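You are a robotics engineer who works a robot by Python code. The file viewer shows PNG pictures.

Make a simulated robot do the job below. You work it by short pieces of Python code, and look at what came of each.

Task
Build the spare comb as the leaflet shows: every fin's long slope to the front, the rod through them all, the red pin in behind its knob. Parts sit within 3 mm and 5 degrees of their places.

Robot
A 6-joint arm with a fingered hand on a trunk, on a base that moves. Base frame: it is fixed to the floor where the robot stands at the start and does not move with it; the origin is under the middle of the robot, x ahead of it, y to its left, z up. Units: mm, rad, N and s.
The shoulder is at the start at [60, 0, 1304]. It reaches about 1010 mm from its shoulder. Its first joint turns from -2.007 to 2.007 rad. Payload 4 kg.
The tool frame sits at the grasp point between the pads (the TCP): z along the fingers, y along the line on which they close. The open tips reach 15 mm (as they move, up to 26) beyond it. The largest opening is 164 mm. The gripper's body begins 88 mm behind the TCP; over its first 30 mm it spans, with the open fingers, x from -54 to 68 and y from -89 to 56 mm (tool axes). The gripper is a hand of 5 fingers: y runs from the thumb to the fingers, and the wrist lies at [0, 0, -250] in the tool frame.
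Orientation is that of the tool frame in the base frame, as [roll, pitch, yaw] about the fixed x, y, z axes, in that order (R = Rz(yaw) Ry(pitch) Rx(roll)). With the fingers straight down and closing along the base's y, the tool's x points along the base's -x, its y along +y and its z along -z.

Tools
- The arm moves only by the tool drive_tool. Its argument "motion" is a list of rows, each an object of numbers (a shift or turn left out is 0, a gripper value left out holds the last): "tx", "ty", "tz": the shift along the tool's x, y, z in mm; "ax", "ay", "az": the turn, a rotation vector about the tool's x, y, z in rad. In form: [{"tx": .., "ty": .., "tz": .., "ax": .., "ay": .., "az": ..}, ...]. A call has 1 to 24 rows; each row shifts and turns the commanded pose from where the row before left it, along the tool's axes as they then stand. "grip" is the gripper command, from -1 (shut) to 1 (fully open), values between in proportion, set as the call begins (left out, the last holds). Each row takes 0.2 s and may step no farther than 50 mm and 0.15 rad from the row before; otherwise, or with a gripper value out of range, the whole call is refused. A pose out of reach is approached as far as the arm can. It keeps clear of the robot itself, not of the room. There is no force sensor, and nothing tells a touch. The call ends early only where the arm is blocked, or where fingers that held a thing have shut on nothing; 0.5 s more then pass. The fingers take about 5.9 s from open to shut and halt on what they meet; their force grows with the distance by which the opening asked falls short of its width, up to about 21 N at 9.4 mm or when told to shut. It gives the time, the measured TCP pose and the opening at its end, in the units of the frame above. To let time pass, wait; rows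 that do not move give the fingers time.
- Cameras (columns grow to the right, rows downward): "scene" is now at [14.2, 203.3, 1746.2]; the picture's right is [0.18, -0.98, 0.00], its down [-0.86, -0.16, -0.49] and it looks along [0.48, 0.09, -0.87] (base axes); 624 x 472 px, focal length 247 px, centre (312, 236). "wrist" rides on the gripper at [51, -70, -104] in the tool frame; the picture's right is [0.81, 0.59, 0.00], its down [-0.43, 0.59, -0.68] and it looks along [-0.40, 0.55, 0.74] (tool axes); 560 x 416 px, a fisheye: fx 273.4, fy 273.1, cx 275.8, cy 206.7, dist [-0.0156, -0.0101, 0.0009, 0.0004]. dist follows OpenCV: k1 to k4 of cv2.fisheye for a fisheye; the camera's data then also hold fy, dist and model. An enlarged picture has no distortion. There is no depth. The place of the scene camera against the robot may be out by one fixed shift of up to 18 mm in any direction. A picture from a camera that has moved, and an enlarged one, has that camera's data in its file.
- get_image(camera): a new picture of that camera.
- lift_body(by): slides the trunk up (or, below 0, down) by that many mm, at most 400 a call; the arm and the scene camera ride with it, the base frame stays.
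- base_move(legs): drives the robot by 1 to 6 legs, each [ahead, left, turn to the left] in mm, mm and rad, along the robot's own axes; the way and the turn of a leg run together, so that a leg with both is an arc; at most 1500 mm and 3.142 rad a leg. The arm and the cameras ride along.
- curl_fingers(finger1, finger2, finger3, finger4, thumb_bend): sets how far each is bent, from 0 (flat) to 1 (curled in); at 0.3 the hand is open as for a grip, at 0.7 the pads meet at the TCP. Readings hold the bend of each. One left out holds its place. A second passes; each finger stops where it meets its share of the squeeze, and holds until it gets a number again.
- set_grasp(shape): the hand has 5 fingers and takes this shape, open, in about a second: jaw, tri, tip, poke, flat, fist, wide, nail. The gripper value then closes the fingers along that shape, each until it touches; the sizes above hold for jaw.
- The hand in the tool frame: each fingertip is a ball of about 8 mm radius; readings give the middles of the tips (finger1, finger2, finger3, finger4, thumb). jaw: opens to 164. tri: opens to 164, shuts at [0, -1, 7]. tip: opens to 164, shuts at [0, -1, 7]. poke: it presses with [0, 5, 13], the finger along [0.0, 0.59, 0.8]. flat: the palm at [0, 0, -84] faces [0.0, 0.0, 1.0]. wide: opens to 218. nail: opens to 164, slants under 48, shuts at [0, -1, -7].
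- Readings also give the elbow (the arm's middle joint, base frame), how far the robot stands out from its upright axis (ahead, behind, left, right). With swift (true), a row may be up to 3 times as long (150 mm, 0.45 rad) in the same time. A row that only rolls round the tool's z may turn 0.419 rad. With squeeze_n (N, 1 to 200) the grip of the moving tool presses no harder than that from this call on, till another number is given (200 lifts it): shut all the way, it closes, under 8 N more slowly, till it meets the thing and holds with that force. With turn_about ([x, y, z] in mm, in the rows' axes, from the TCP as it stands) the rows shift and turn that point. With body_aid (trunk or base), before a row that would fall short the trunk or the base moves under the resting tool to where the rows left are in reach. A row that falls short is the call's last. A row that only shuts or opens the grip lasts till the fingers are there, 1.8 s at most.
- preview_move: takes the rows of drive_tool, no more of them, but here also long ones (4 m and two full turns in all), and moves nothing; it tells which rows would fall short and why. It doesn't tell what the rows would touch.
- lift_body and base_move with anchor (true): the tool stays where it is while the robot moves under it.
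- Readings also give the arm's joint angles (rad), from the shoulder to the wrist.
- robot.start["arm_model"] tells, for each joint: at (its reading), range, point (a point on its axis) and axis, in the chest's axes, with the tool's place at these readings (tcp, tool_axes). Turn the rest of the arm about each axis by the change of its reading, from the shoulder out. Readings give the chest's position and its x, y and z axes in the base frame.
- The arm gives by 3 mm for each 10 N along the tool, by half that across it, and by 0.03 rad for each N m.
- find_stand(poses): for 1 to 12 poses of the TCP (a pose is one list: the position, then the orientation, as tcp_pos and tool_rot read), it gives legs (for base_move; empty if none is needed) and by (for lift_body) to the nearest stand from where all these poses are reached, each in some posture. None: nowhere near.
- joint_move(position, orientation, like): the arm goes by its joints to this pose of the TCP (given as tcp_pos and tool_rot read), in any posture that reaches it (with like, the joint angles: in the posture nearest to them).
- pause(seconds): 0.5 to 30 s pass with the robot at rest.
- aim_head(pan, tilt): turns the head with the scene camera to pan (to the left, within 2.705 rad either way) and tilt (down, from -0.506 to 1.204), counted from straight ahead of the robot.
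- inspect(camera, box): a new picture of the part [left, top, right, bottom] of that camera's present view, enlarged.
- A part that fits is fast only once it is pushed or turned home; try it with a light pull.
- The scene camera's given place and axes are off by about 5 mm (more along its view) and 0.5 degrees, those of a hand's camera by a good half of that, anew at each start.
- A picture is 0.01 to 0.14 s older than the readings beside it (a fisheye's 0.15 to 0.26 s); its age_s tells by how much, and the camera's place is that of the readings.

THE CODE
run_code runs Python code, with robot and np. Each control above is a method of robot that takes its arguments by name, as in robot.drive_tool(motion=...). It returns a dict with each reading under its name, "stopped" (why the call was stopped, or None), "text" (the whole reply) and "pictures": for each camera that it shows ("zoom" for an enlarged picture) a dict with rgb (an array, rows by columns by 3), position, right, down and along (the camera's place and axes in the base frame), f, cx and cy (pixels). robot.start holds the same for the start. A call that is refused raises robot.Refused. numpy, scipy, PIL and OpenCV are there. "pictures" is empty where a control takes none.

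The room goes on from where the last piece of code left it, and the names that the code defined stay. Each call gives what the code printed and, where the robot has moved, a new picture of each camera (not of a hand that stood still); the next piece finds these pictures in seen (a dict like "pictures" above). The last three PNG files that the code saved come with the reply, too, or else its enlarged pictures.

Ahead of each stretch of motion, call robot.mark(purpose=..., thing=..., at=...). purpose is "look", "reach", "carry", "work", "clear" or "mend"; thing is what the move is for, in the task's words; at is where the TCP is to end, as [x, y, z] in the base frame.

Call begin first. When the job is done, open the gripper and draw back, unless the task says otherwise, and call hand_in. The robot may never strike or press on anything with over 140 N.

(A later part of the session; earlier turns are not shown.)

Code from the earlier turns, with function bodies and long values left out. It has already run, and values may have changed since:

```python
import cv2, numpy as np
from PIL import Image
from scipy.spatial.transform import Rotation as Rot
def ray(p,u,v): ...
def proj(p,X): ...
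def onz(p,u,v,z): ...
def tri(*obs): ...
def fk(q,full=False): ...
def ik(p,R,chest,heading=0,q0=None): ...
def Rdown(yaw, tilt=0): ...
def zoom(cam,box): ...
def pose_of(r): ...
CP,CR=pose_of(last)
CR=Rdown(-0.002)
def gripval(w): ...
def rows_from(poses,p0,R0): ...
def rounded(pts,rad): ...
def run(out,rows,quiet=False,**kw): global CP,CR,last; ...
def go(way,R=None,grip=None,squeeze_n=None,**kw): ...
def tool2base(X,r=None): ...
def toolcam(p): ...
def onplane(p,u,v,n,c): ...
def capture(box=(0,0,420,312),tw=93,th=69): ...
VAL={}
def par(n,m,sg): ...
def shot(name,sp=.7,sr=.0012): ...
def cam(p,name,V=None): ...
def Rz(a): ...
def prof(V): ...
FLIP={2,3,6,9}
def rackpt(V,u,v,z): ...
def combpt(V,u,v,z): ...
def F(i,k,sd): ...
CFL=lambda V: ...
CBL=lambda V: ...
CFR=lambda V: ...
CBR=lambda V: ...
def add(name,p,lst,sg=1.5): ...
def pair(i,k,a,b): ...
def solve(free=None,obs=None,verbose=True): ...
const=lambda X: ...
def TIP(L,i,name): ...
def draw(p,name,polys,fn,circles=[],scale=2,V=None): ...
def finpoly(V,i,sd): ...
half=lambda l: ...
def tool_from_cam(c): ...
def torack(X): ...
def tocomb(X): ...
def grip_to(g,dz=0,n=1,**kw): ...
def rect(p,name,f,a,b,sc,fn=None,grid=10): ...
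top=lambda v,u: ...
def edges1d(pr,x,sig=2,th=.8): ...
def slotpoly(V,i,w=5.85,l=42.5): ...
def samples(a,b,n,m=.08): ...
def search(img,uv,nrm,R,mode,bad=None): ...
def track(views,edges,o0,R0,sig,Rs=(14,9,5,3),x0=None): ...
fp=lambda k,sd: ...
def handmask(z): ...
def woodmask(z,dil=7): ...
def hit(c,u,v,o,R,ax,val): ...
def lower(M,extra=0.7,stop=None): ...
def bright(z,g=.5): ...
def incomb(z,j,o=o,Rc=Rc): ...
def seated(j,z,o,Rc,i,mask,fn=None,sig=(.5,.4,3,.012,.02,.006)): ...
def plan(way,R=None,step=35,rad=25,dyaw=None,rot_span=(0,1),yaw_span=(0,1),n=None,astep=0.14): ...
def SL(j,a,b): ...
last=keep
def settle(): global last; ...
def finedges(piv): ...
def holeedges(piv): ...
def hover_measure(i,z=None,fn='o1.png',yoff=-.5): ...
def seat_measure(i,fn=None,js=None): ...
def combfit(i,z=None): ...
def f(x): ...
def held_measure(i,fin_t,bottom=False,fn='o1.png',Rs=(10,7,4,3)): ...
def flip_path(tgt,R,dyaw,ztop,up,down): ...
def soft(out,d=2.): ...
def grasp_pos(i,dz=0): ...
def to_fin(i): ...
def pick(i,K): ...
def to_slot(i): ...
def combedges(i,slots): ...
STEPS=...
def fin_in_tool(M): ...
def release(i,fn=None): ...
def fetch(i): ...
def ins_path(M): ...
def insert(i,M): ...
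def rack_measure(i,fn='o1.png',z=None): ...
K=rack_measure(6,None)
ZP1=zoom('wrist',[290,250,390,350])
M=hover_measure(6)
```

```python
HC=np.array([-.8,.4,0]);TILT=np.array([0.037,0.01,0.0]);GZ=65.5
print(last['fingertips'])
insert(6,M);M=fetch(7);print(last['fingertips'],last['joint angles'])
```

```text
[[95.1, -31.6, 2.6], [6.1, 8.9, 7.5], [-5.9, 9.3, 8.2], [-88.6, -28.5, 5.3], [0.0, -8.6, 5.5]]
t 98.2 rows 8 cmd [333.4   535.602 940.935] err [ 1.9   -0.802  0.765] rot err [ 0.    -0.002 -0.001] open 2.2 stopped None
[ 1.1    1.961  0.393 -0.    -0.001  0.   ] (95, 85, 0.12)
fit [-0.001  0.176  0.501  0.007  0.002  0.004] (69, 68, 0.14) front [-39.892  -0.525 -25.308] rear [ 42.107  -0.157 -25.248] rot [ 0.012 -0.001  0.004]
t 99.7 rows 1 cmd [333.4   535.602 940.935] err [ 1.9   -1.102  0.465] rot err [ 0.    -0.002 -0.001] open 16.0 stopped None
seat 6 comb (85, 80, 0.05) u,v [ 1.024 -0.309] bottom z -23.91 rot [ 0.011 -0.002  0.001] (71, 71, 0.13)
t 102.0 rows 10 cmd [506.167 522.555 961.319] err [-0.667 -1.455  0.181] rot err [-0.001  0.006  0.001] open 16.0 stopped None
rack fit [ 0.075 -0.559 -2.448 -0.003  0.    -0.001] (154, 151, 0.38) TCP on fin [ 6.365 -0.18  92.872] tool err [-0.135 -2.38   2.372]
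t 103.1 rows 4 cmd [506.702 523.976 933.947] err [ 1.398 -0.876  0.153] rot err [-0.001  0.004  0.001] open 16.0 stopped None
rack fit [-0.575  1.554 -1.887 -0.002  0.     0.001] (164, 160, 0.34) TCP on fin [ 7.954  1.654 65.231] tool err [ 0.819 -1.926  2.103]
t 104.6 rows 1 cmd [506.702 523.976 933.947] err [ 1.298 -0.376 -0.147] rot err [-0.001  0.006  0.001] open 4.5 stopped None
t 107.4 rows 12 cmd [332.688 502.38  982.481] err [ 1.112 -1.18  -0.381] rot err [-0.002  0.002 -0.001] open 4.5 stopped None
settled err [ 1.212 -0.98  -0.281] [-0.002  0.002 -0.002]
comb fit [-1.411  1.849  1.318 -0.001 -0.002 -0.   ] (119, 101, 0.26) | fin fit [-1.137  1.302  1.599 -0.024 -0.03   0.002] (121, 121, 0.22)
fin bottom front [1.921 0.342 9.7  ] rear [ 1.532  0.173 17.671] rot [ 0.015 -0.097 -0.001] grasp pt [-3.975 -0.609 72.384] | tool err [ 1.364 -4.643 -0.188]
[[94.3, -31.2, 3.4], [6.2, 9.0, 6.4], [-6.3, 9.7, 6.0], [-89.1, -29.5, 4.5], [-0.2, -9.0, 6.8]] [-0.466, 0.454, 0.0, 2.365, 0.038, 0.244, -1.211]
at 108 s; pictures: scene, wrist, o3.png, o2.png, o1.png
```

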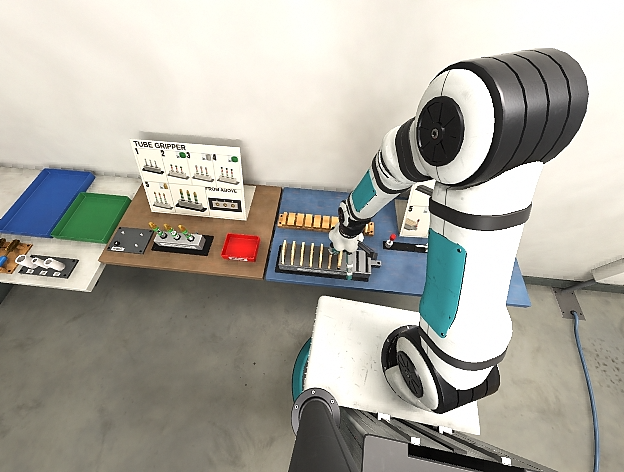

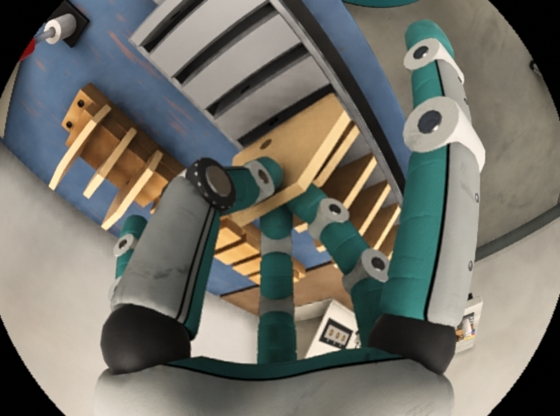

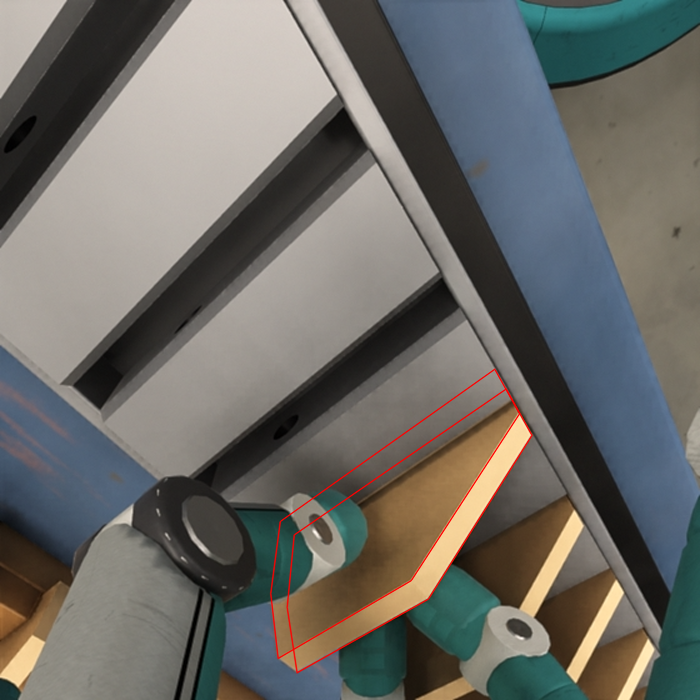

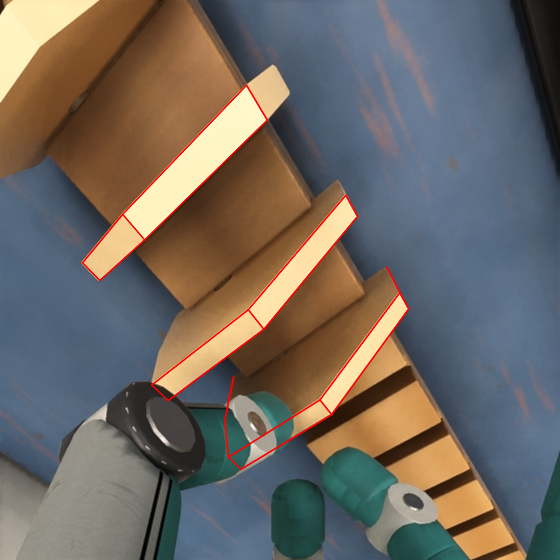

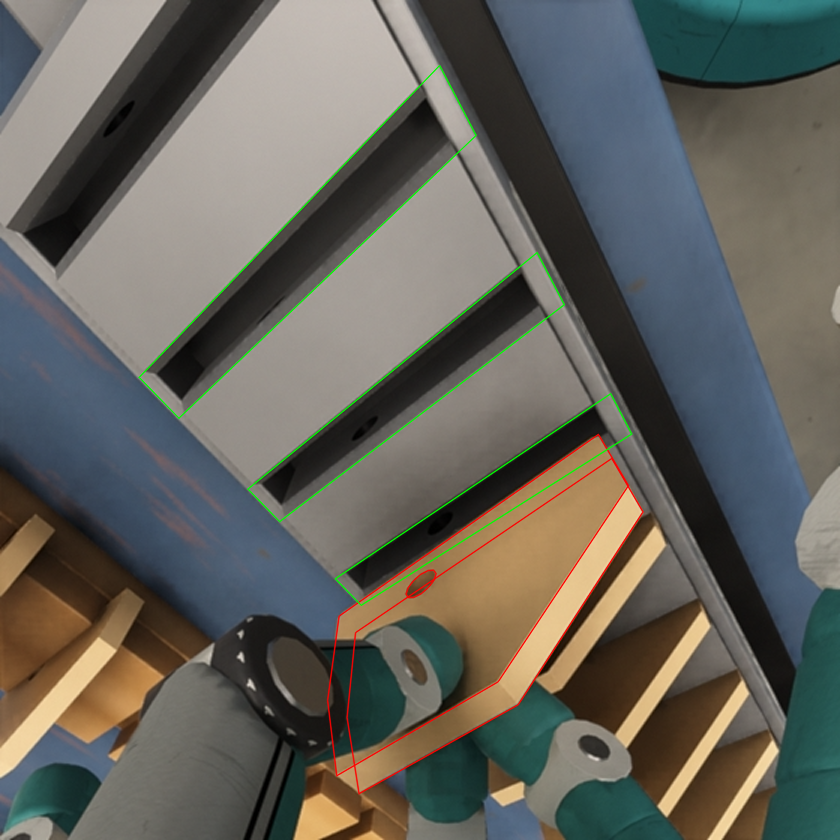

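```python
for dz in(0,-60,-120):
    ch=np.array(last['chest position'])+[0,0,dz];print(dz)
    for nm,P,R in [(f'slot{i}',combpt(VAL,8,-(i-1)*34.4,38),Rz(.072)@Rot.from_rotvec([.035,.025,0]).as_matrix()@Rdown(0)) for i in(7,8,10)]+[('hi9',combpt(VAL,0,-275,122),Rdown(.072)),('knob',combpt(VAL,13,-345,-6),Rdown(.072)),('pin',combpt(VAL,13,-360,70),Rdown(.072))]:
        q,c_=ik(P,R,ch,q0=last['joint angles']);print(' ',nm,P,q)
```

```text
0
  slot7 [338.454 500.266 941.981] [-0.442  0.612  0.     2.255  0.138  0.289 -1.334]
  slot8 [340.913 465.954 941.981] [-0.355  0.599  0.     2.288  0.143  0.272 -1.425]
  slot10 [345.833 397.33  941.981] [-0.17   0.584  0.     2.326  0.139  0.255 -1.608]
  hi9 [ 335.379  431.269 1025.981] [-0.298  0.315  0.     2.396 -0.006  0.431 -1.34 ]
  knob [353.351 362.378 897.981] [-0.095  0.719 -0.     2.288 -0.018  0.135 -1.53 ]
  pin [354.424 347.417 973.981] [-0.053  0.48  -0.     2.36  -0.008  0.301 -1.582]
-60
  slot7 [338.454 500.266 941.981] [-0.442  0.437  0.     2.294  0.096  0.424 -1.288]
  slot8 [340.913 465.954 941.981] [-0.356  0.42  -0.     2.327  0.096  0.411 -1.375]
  slot10 [345.833 397.33  941.981] [-0.17   0.399  0.     2.367  0.09   0.399 -1.556]
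  hi9 [ 335.379  431.269 1025.981] [-0.298  0.145  0.     2.395 -0.004  0.602 -1.341]
  knob [353.351 362.378 897.981] [-0.095  0.53   0.     2.349 -0.009  0.263 -1.539]
  pin [354.424 347.417 973.981] [-0.053  0.298 -0.     2.385 -0.005  0.458 -1.584]
-120
  slot7 [338.454 500.266 941.981] [-0.443  0.274  0.     2.304  0.072  0.576 -1.261]
  slot8 [340.913 465.954 941.981] [-0.356  0.252 -0.     2.338  0.071  0.568 -1.347]
  slot10 [345.833 397.33  941.981] [-0.17   0.225 -0.     2.378  0.065  0.561 -1.528]
  hi9 [ 335.379  431.269 1025.981] [-0.298 -0.    -0.     2.363 -0.003  0.779 -1.342]
  knob [353.351 362.378 897.981] [-0.096  0.345  0.     2.381 -0.006  0.415 -1.542]
  pin [354.424 347.417 973.981] [-0.054  0.133 -0.     2.38  -0.004  0.629 -1.586]
at 108 s; pictures: none, as the robot has not moved
```

```python
HC=np.array([-.6,.6,0]);TILT=np.array([0.032,0.02,0.0])
insert(7,M);M=fetch(8);print(last['fingertips'],last['joint angles'])
```

```text
t 109.9 rows 8 cmd [338.001 503.576 942.568] err [ 1.099 -1.976  1.132] rot err [-0.002 -0.005 -0.   ] open 3.8 stopped None
[-0.63   1.172 -0.573 -0.    -0.001 -0.001] (97, 85, 0.19)
fit [-0.15   0.456 -0.039  0.078  0.006  0.038] (88, 47, 0.83) front [-40.462   3.599 -25.366] rear [ 41.473   6.859 -25.214] rot [ 0.073 -0.     0.04 ]
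Traceback (most recent call last):
  File "code55", line 3, in <module>
    insert(7,M);M=fetch(8);print(last['fingertips'],last['joint angles'])
    ~~~~~~^^^^^
  File "code51", line 17, in insert
    assert H['b'][:,2].max()<-18 and H['fst'][1]>.7*H['fst'][0]
           ^^^^^^^^^^^^^^^^^^^^^^^^^^^^^^^^^^^^^^^^^^^^^^^^^^^^
AssertionError
at 110 s; pictures: scene, wrist, 165_zoom.png
```

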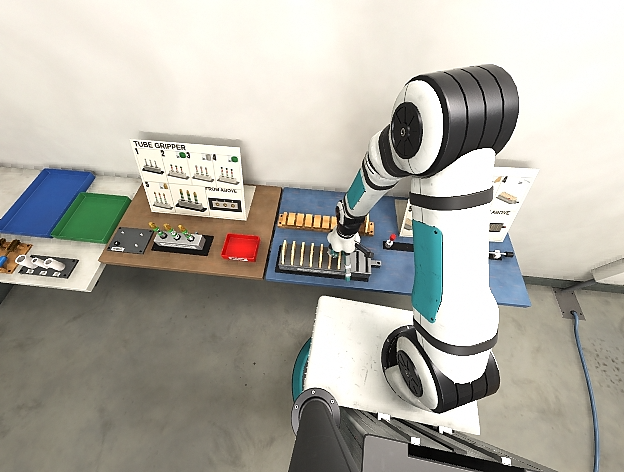

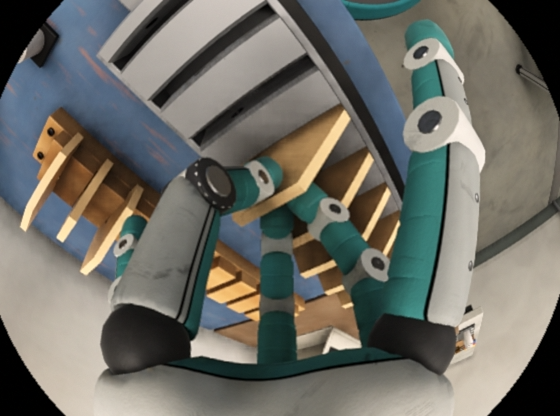

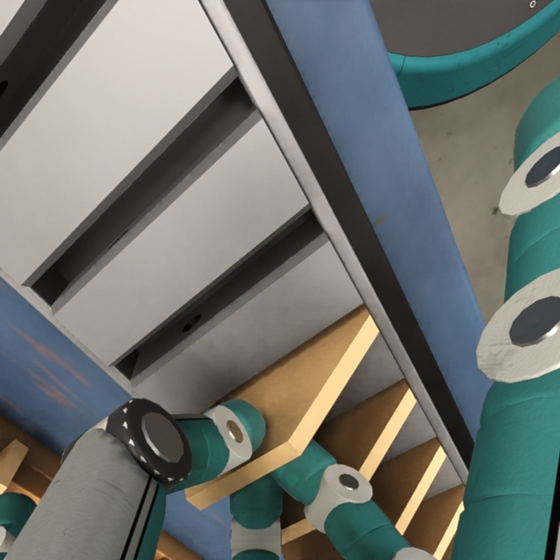

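```python
def insert(i,M):
    assert M['st'][1]>.7*M['st'][0] and M['fst'][1]>.85*M['fst'][0] and abs(M['x'][5])<.008
    path=ins_path(M);run(path,rows_from(path,CP,CR))
    zb,fst=seat_measure(i);assert zb<-18 and fst[1]>.75*fst[0]
    release(i,'o3.png')
zb,fst=seat_measure(7);assert zb<-18 and fst[1]>.75*fst[0]
release(7,'o3.png');M=fetch(8);print(last['fingertips'],last['joint angles'])
```

```text
seat 7 comb (96, 84, 0.19) u,v [0.791 0.115] bottom z -24.01 rot [-0.016 -0.005  0.002] (62, 62, 0.14)
t 111.4 rows 1 cmd [338.001 503.576 942.568] err [ 0.599 -1.376 -0.168] rot err [-0.    -0.004 -0.001] open 17.3 stopped None
seat 7 comb (90, 83, 0.08) u,v [ 0.86  -0.351] bottom z -23.95 rot [ 0.013 -0.005  0.001] (68, 68, 0.14)
t 113.9 rows 10 cmd [508.747 486.572 961.319] err [ 1.553 -0.072  1.081] rot err [-0.003 -0.001  0.   ] open 16.2 stopped None
rack fit [-0.065  0.866 -1.662 -0.001 -0.     0.   ] (163, 163, 0.31) TCP on fin [ 8.77   1.188 92.152] tool err [ 2.27  -1.012  1.652]
t 115.1 rows 4 cmd [506.981 486.457 934.666] err [-0.081 -1.357 -0.966] rot err [-0.003 -0.001  0.   ] open 16.2 stopped None
rack fit [-0.93   0.26  -1.971 -0.     0.001  0.001] (164, 157, 0.33) TCP on fin [ 4.581  0.502 66.17 ] tool err [-0.149 -1.71   2.322]
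t 116.6 rows 1 cmd [506.981 486.457 934.666] err [ 0.019 -1.557 -1.066] rot err [-0.003 -0.001  0.   ] open 5.7 stopped None
t 119.2 rows 11 cmd [335.338 468.202 982.481] err [-0.238 -1.402 -0.281] rot err [-0.001  0.007 -0.002] open 5.7 stopped None
settled err [-0.038 -1.502 -0.181] [-0.002  0.001 -0.001]
comb fit [ 0.352  2.41   0.941 -0.    -0.002 -0.002] (135, 116, 0.17) | fin fit [ 2.453  0.248  1.225 -0.015  0.005  0.003] (116, 115, 0.26)
fin bottom front [ 1.551 -1.195 12.245] rear [ 1.433 -1.081 16.641] rot [ 0.017 -0.054  0.002] grasp pt [-1.642 -2.106 73.026] | tool err [-0.061 -5.25   0.651]
[[88.4, -28.2, 4.9], [6.0, 8.4, 6.1], [-6.3, 8.1, 7.4], [-99.5, -33.4, 0.3], [-0.1, -9.9, 6.0]] [-0.375, 0.438, 0.0, 2.395, 0.056, 0.241, -1.319]
at 120 s; pictures: scene, wrist, o3.png, o2.png, o1.png
```

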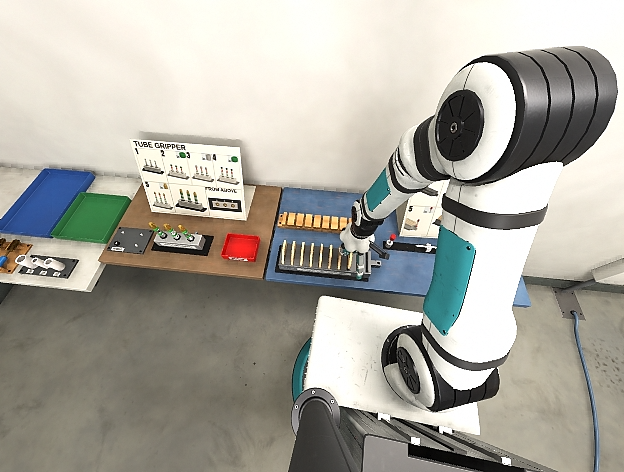

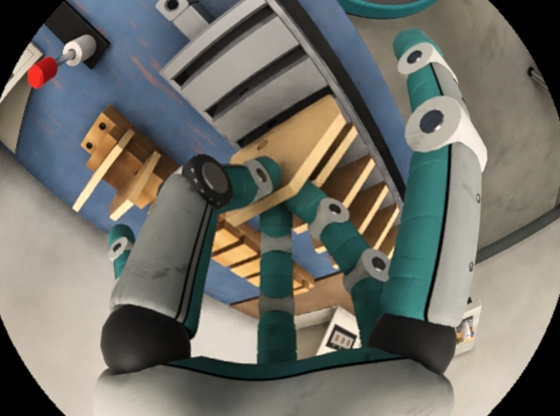

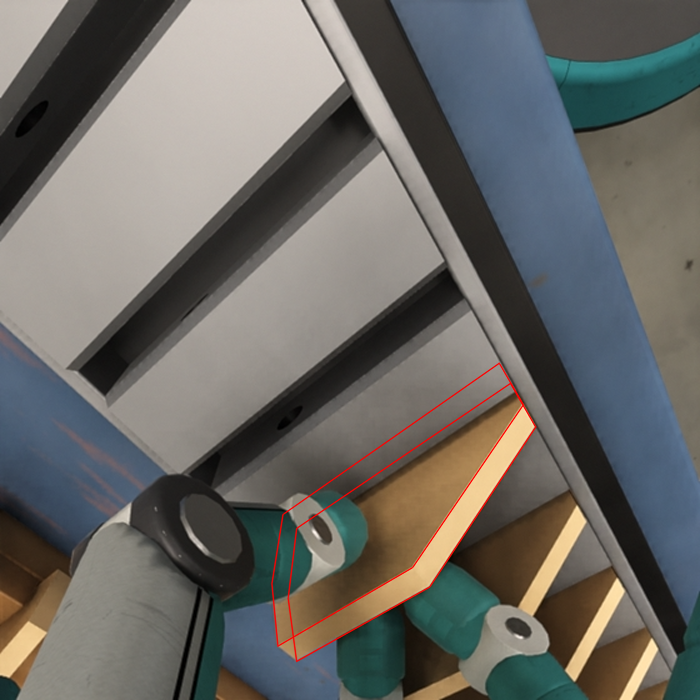

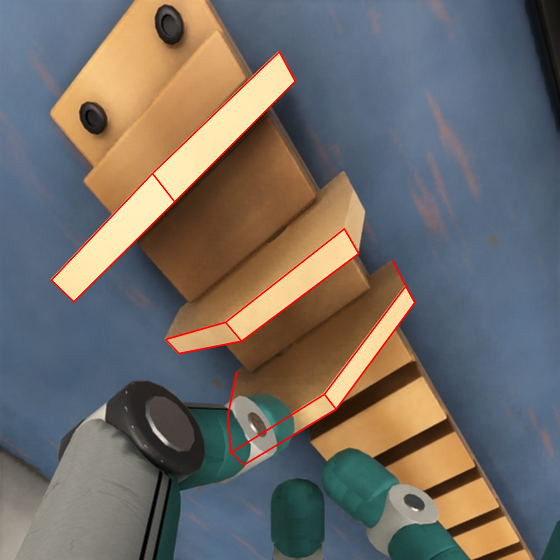

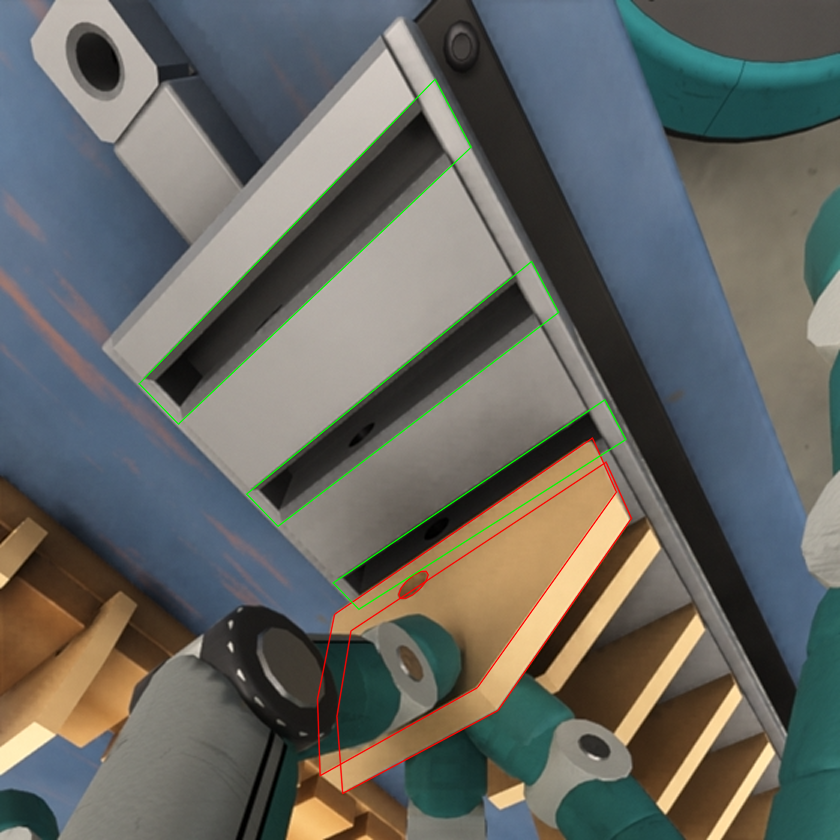

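```python
KEEP={}
def keepz(name,M,i,box):
    z=zoom('wrist',box);q=incomb(z,1,M['o'],M['R']);q['position']=q['position']+[0,(10-i)*34.45,0];KEEP[name]=(z,q)   # frame: slot 10
keepz('pin8',M,8,[20,10,115,100]);keepz('br8',M,8,[145,0,225,75])
insert(8,M)
to_fin(9);K=rack_measure(9,None);pick(9,K)
ZP2=zoom('wrist',[250,160,420,330]);Image.fromarray(ZP2['rgb']).save('o2.png')
to_slot(9);settle();M=hover_measure(9)
```

```text
t 121.5 rows 8 cmd [337.372 470.514 942.163] err [-0.472 -0.914  0.937] rot err [-0.004  0.001  0.001] open 6.1 stopped None
seat 8 comb (112, 105, 0.19) u,v [ 1.13  -0.026] bottom z -20.18 rot [0.001 0.016 0.002] (57, 56, 0.17)
t 122.7 rows 1 cmd [337.372 470.514 942.163] err [ 2.628 -1.714  0.137] rot err [-0.004 -0.001  0.   ] open 15.9 stopped None
seat 8 comb (106, 99, 0.06) u,v [ 1.294 -0.397] bottom z -23.74 rot [0.01  0.001 0.003] (67, 67, 0.14)
t 127.8 rows 24 cmd [496.266 446.703 961.319] err [ 0.534 -1.203 -2.119] rot err [-0.002  0.003 -0.003] open 16.1 stopped None
rack fit [-1.304 -0.66  -1.191 -0.001  0.001 -0.027] (48, 47, 0.18) TCP on fin [-6.139 -0.145 90.216] tool err [ 2.661  0.455 -0.284]
t 128.9 rows 4 cmd [495.482 445.589 936.602] err [ 1.018 -0.789 -1.202] rot err [-0.002  0.003  0.001] open 16.1 stopped None
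rack fit [-1.588 -2.216 -1.609 -0.001 -0.    -0.002] (70, 70, 0.21) TCP on fin [-6.991 -1.095 66.246] tool err [2.67  0.56  0.462]
t 130.4 rows 1 cmd [495.482 445.589 936.602] err [ 0.818 -0.789 -1.302] rot err [-0.002  0.003  0.001] open 3.4 stopped None
t 135.7 rows 24 cmd [337.804 433.81  982.481] err [ 0.396 -1.41  -1.381] rot err [-0.006  0.001  0.002] open 4.4 stopped None
settled err [ 0.696 -1.31  -1.281] [-0.006  0.001 -0.   ]
comb fit [-1.266  1.772  1.608 -0.001 -0.001 -0.001] (93, 93, 0.27) | fin fit [ 0.415  0.986  0.954 -0.062 -0.011  0.015] (122, 122, 0.25)
fin bottom front [ 1.625 -1.99   8.631] rear [ 1.414 -0.927 14.407] rot [-0.036 -0.071  0.012] grasp pt [-2.63   0.704 70.129] | tool err [ 0.969 -3.155 -1.876]
at 136 s; pictures: scene, wrist, o3.png, o2.png, o1.png
```

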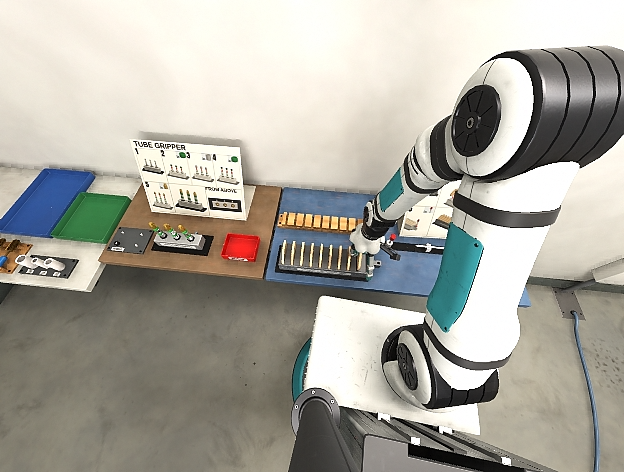

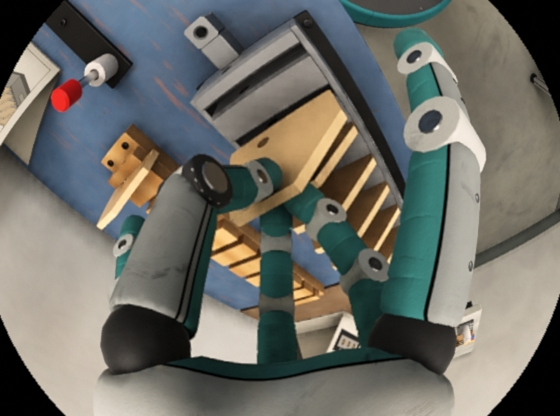

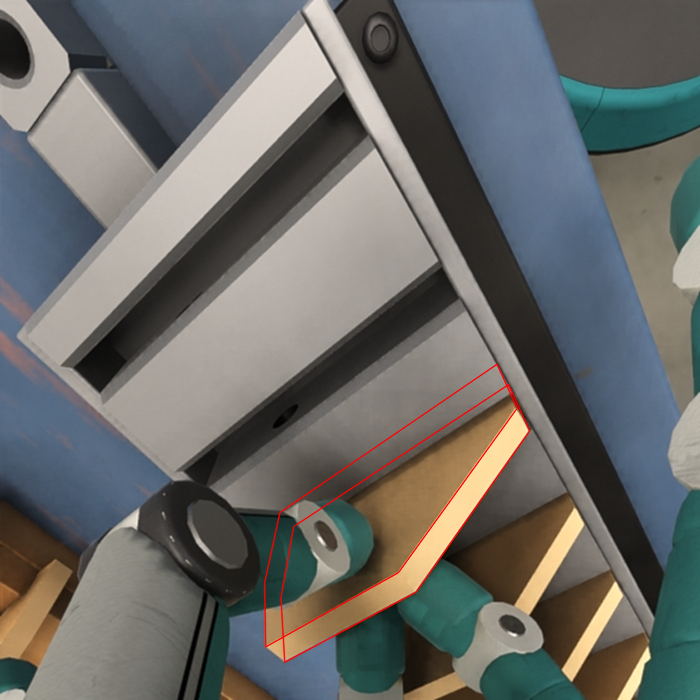

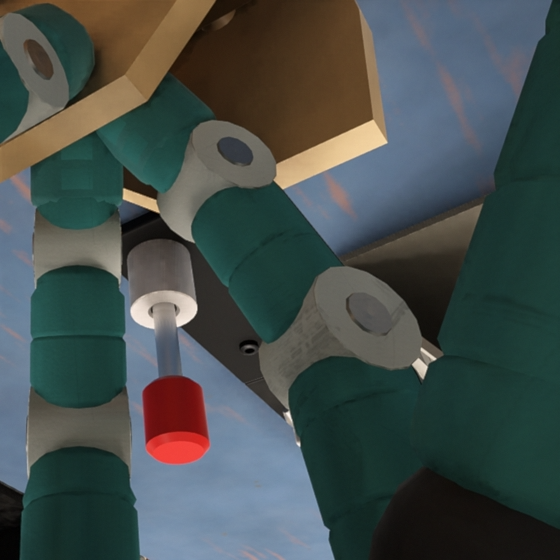

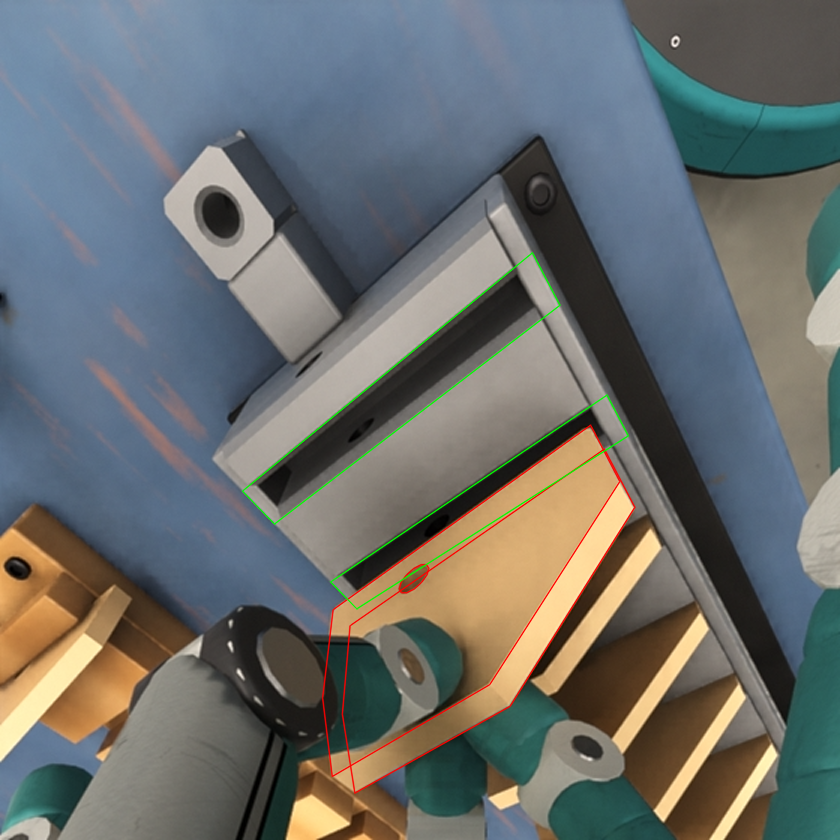

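```python
keepz('pin9',M,9,[40,35,130,120]);keepz('br9',M,9,[175,5,275,105]);keepz('end9',M,9,[180,0,340,160])
im,A,B=rect(KEEP['end9'][1],None,lambda v,u:np.array([u,v,0.]),(15,-30),(55,-55),10)
print(edges1d(im[abs(B[:,0]+15)<15].mean((0,2)),A[0],2,.6))
E10=[e[0] for e in edges1d(im[abs(B[:,0]+15)<15].mean((0,2)),A[0],2,.6) if -14<e[0]<-10 and e[1]<0][0];print(E10)
_ce=combedges
def combedges(i,slots):
    E=_ce(i,slots)
    if i>=8:
        v=-(10-i)*VAL['cp']+E10;E[-1]=(np.array([-40.,v,0]),np.array([41.,v,0]),16,'first',[0,-1,0])
    return E
M=hover_measure(9,M['z'],None)
insert(9,M);M=fetch(10)
```

```text
[(5.8, -7.2), (3.0, -9.7), (1.1, -0.7), (-1.8, 2.2), (-4.5, 5.3), (-5.9, 18.9), (-14.1, -6.8), (-16.6, -4.9), (-17.8, -0.6), (-19.3, -2.8), (-20.9, -6.1), (-21.5, 2.2)]
Traceback (most recent call last):
  File "code58", line 5, in <module>
    E10=[e[0] for e in edges1d(im[abs(B[:,0]+15)<15].mean((0,2)),A[0],2,.6) if -14<e[0]<-10 and e[1]<0][0];print(E10)
        ~~~~~~~~~~~~~~~~~~~~~~~~~~~~~~~~~~~~~~~~~~~~~~~~~~~~~~~~~~~~~~~~~~~~~~~~~~~~~~~~~~~~~~~~~~~~~~~^^^
IndexError: list index out of range
at 136 s; pictures: 195_zoom.png, 196_zoom.png, 197_zoom.png
```

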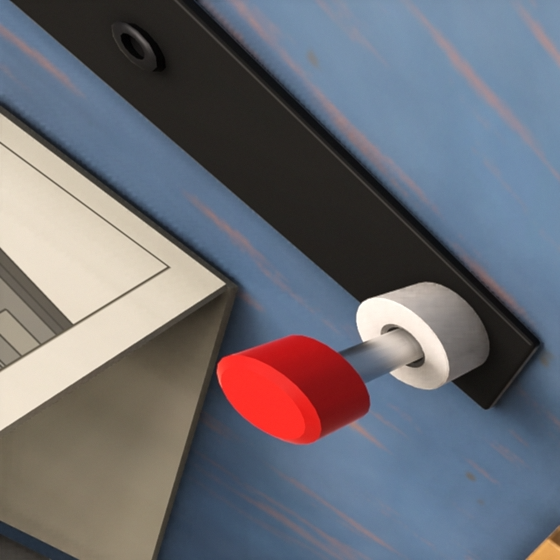

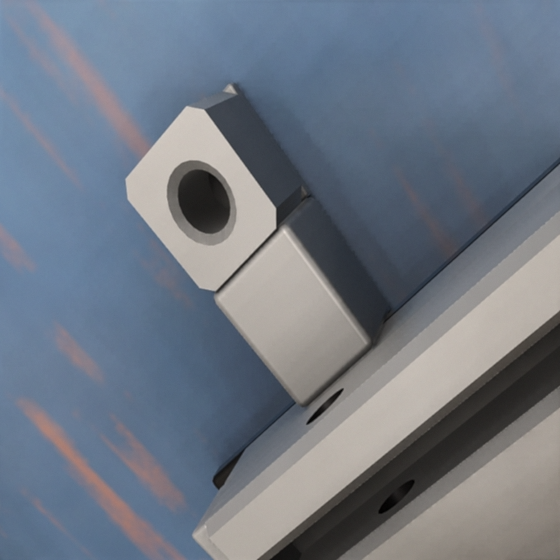

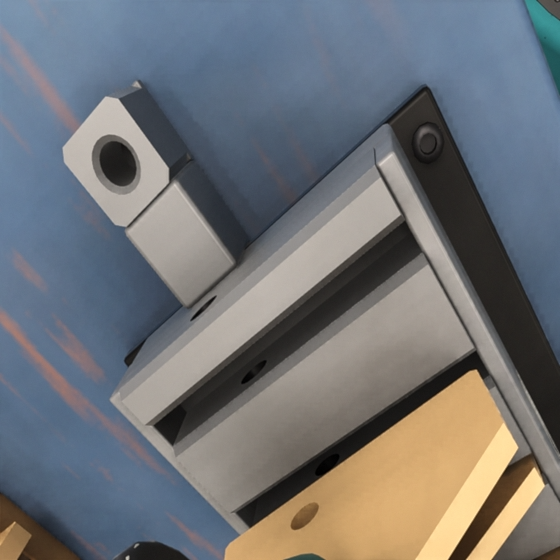

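```python
insert(9,M)
oo,RR=combfit(9);keepz('br9b',dict(o=oo,R=RR),9,[150,0,270,120])
to_fin(10);K=rack_measure(10,None);pick(10,K)
ZP3=zoom('wrist',[100,0,260,120]);Image.fromarray(ZP3['rgb']).save('o2.png')
to_slot(10);settle();M=hover_measure(10)
```

```text
t 138.3 rows 8 cmd [341.62  433.147 944.99 ] err [ 1.58   0.853 -0.59 ] rot err [-0.004 -0.003  0.001] open 4.1 stopped None
seat 9 comb (68, 68, 0.14) u,v [1.104 0.084] bottom z -22.75 rot [0.003 0.022 0.   ] (60, 60, 0.16)
t 139.8 rows 1 cmd [341.62  433.147 944.99 ] err [ 1.68   0.853 -0.39 ] rot err [-0.004 -0.003  0.001] open 17.2 stopped None
seat 9 comb (60, 60, 0.09) u,v [ 1.366 -0.265] bottom z -24.34 rot [ 0.008 -0.002  0.007] (68, 68, 0.17)
[-1.655  2.884  1.1   -0.    -0.     0.   ] (60, 60, 0.08)
t 142.1 rows 10 cmd [513.906 414.608 961.319] err [ 1.094 -0.808 -1.419] rot err [0.001 0.007 0.004] open 16.0 stopped None
rack fit [ 1.099  0.504 -2.103  0.    -0.001 -0.002] (48, 48, 0.17) TCP on fin [ 6.995  0.62  91.742] tool err [ 0.495 -1.58   1.242]
t 143.4 rows 4 cmd [513.87  415.186 935.076] err [ 0.93  -1.086 -1.276] rot err [-0.001  0.004  0.002] open 16.0 stopped None
rack fit [-0.734 -1.319 -1.068  0.001 -0.    -0.002] (70, 70, 0.18) TCP on fin [ 8.539  0.512 63.675] tool err [ 2.034 -2.268 -0.583]
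t 144.7 rows 1 cmd [513.87  415.186 935.076] err [ 0.83  -1.286 -1.376] rot err [-0.001  0.004  0.002] open 6.1 stopped None
t 147.3 rows 11 cmd [340.269 399.418 982.481] err [ 1.831  0.482 -1.181] rot err [-0.006  0.004  0.001] open 5.6 stopped None
settled err [ 1.931  0.582 -0.981] [-0.006  0.004  0.001]
comb fit [-0.395 -0.917  0.479  0.    -0.    -0.001] (37, 37, 0.04) | fin fit [-0.919  1.231  1.656 -0.008  0.005 -0.008] (116, 114, 0.22)
fin bottom front [0.767 6.015 8.233] rear [ 0.655  5.33  12.456] rot [ 0.022 -0.052 -0.008] grasp pt [-2.311  4.362 68.913] | tool err [ 2.679  0.259 -3.724]
at 148 s; pictures: scene, wrist, o3.png, o2.png, o1.png
```

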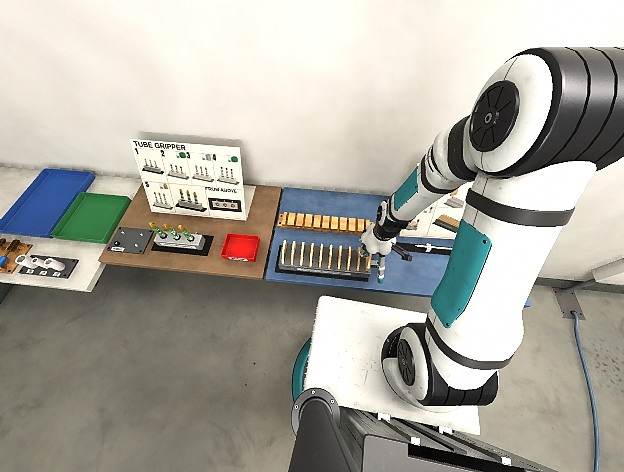

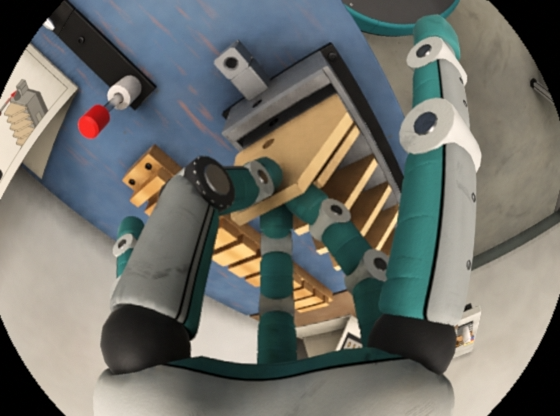

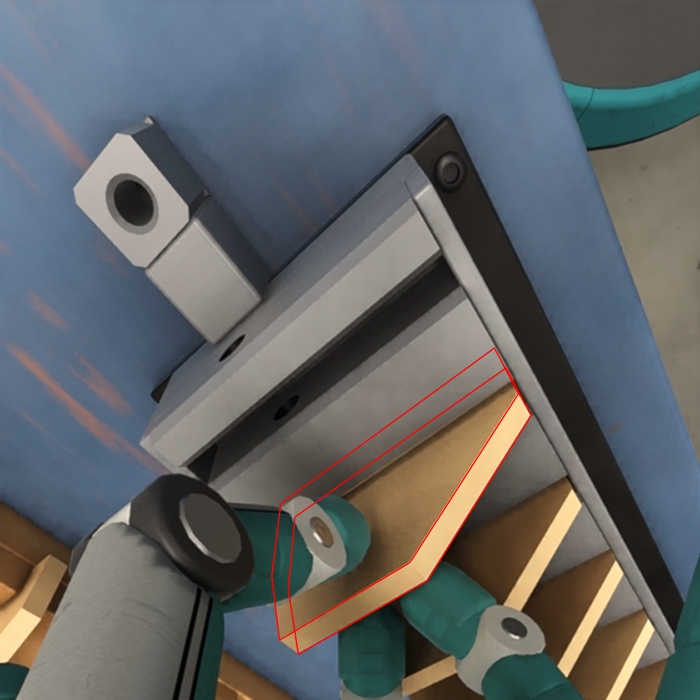

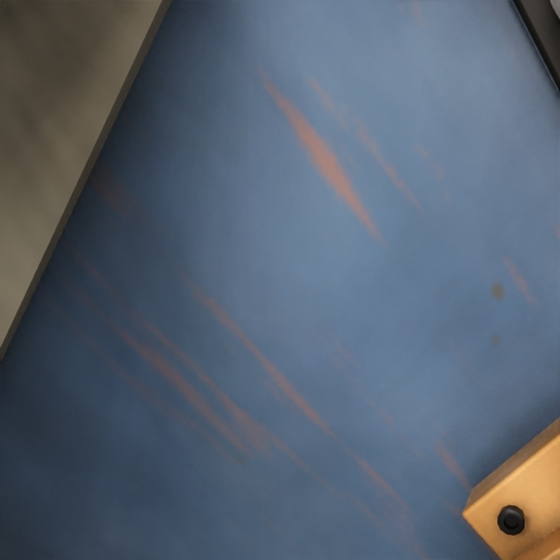

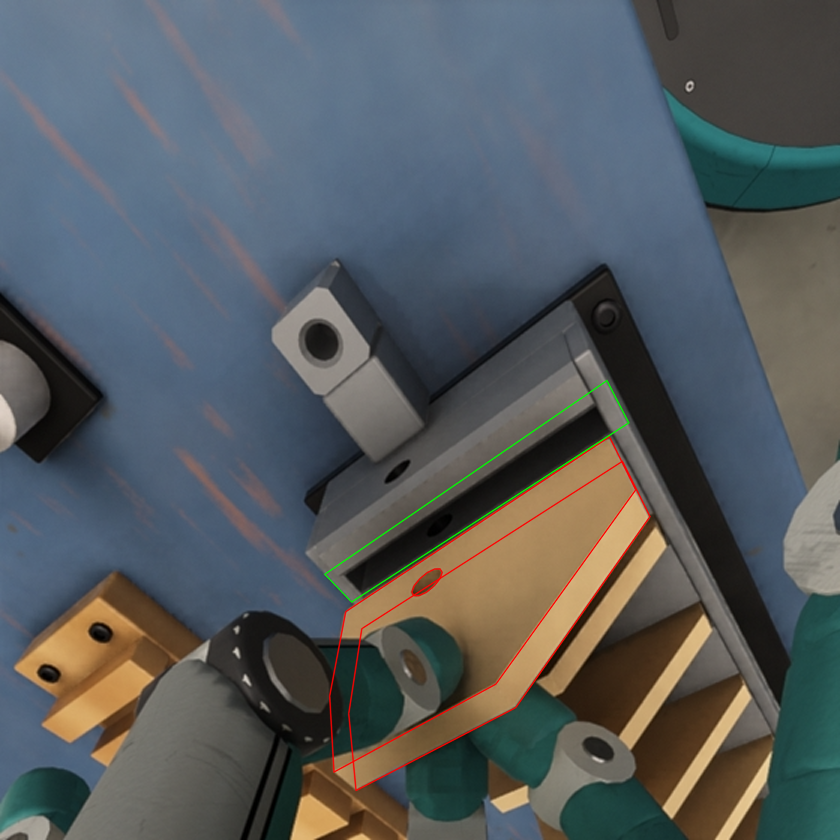

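```python
Zk=zoom('wrist',[210,30,350,170])
Image.fromarray(np.vstack([np.hstack([KEEP['br8'][0]['rgb'],KEEP['br9'][0]['rgb']]),np.hstack([KEEP['br9b'][0]['rgb'],bright(Zk,.8)['rgb']])])).save('o2.png')
c=cam(M['z'],'Wx');Rc=Rz(VAL['cyaw']);so=combpt(VAL,0,-9*VAL['cp'],0)
o,R,x,st,D=track([(c,handmask(M['z'])),(cam(Zk,'Wx'),handmask(Zk))],combedges(10,[10]),so,Rc,[3,3,3,.002,.002,.004],Rs=(10,8,5,4),x0=[-1,3.5,1,0,0,0]);print(x,st)
draw(cam(Zk,'Wx'),None,[o+np.array([a,b])@R.T for a,b,*_ in combedges(10,[10])],'o1.png',scale=1.5)
```

```text
[-0.456  1.952  0.654 -0.     0.    -0.001] (76, 76, 0.1)
at 148 s; pictures: o2.png, o1.png
```

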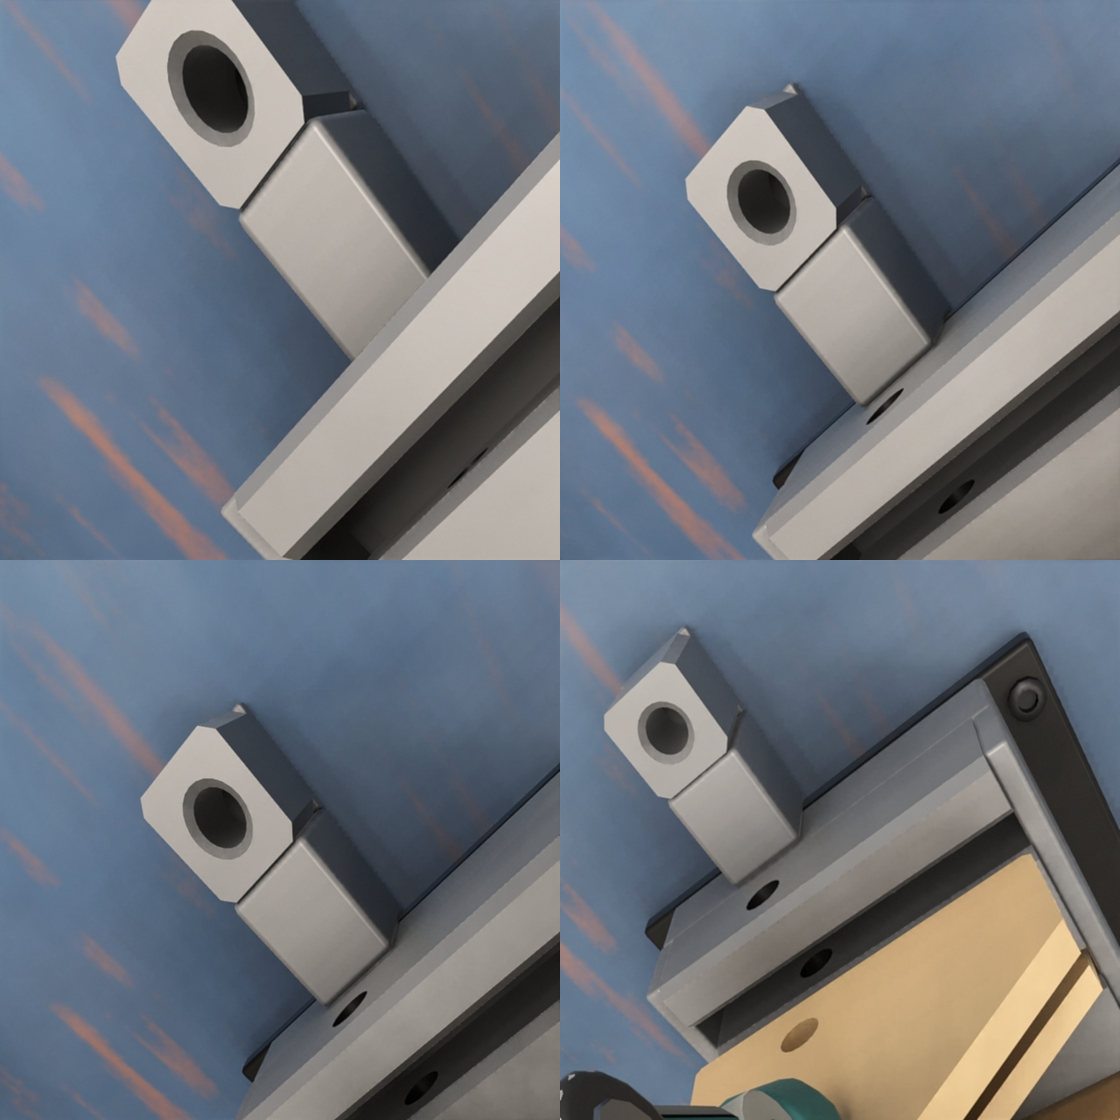

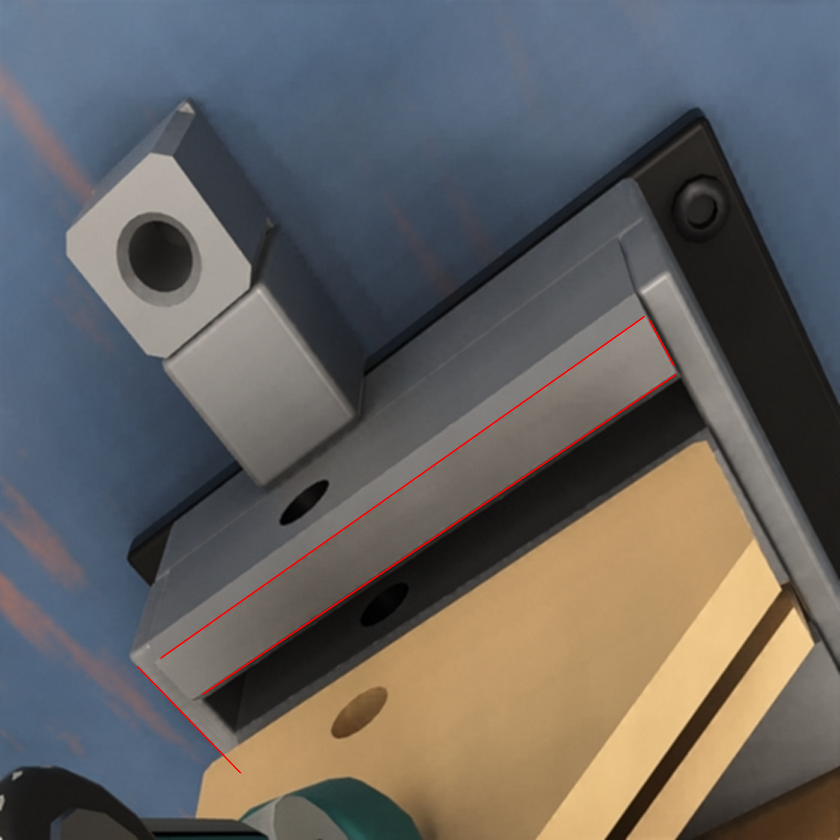

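```python
KEEP['br10']=(Zk,incomb(Zk,1,o,R));Q=lambda n:KEEP[n][1]
print('socket',tri((Q('br8'),211,88),(Q('br9'),202,203),(Q('br9b'),217.5,258.5),(Q('br10'),106.5,172.5)))
print('rod hole',tri((Q('br9'),325,406),(Q('br9b'),349.5,449),(Q('br10'),202.5,334.5)),onplane(Q('br10'),202.5,334.5,[0,1,0],-16.1))
print('inner hole',tri((Q('br9'),396.5,496.5),(Q('br9b'),420.5,527),(Q('br10'),256,402.5)))
print('arm corner',tri((Q('br8'),241,214),(Q('br9'),215,295),(Q('br9b'),236,346),(Q('br10'),109,240)))
keepz('pin10',dict(o=o,R=R),10,[70,65,160,150])
sh=Rc@np.array([-.8,2.3,.9]);VAL['cx']+=sh[0];VAL['cy']+=sh[1];VAL['cz']+=sh[2]
M=hover_measure(10,M['z'],None)
if np.linalg.norm(M['o']-o)>.6:
    d=(M['o']-o)@R;M['b']=M['b']+d;M['g']=M['g']+d;M['o']=o;M['R']=R;print('shifted',M['b'])
path=ins_path(M);run(path,rows_from(path,CP,CR))
zb,fst=seat_measure(10,'o1.png')
Image.fromarray(np.hstack([KEEP[k][0]['rgb'] for k in('pin8','pin10')])).save('o2.png')
```

```text
socket (array([ 12.524, -50.257, -26.2  ]), [0.3, 0.2, 0.2, 0.3])
rod hole (array([ 13.002, -16.262, -12.764]), [0.1, 0.2, 0.1]) [ 13.1   -16.1   -13.344]
inner hole (array([ 13.191,   3.696, -13.348]), [0.1, 0.2, 0.1])
arm corner (array([ 21.938, -39.89 , -28.393]), [0.2, 0.2, 0.1, 0.1])
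comb fit [ 0.371 -0.198 -0.318  0.     0.     0.   ] (34, 34, 0.04) | fin fit [-0.919  1.231  1.656 -0.008  0.005 -0.008] (116, 114, 0.22)
fin bottom front [0.804 3.019 8.128] rear [ 0.692  2.288 12.354] rot [ 0.022 -0.052 -0.008] grasp pt [-2.276  1.339 68.811] | tool err [ 1.913 -0.464 -2.927]
t 149.9 rows 8 cmd [344.321 399.312 946.349] err [ 1.779 -1.212 -1.749] rot err [ 0.    -0.004 -0.   ] open 5.9 stopped None
seat 10 comb (19, 19, 0.04) u,v [0.431 0.792] bottom z -20.73 rot [ 0.007 -0.013 -0.   ] (56, 52, 0.28)
at 150 s; pictures: scene, wrist, o1.png, o2.png
```

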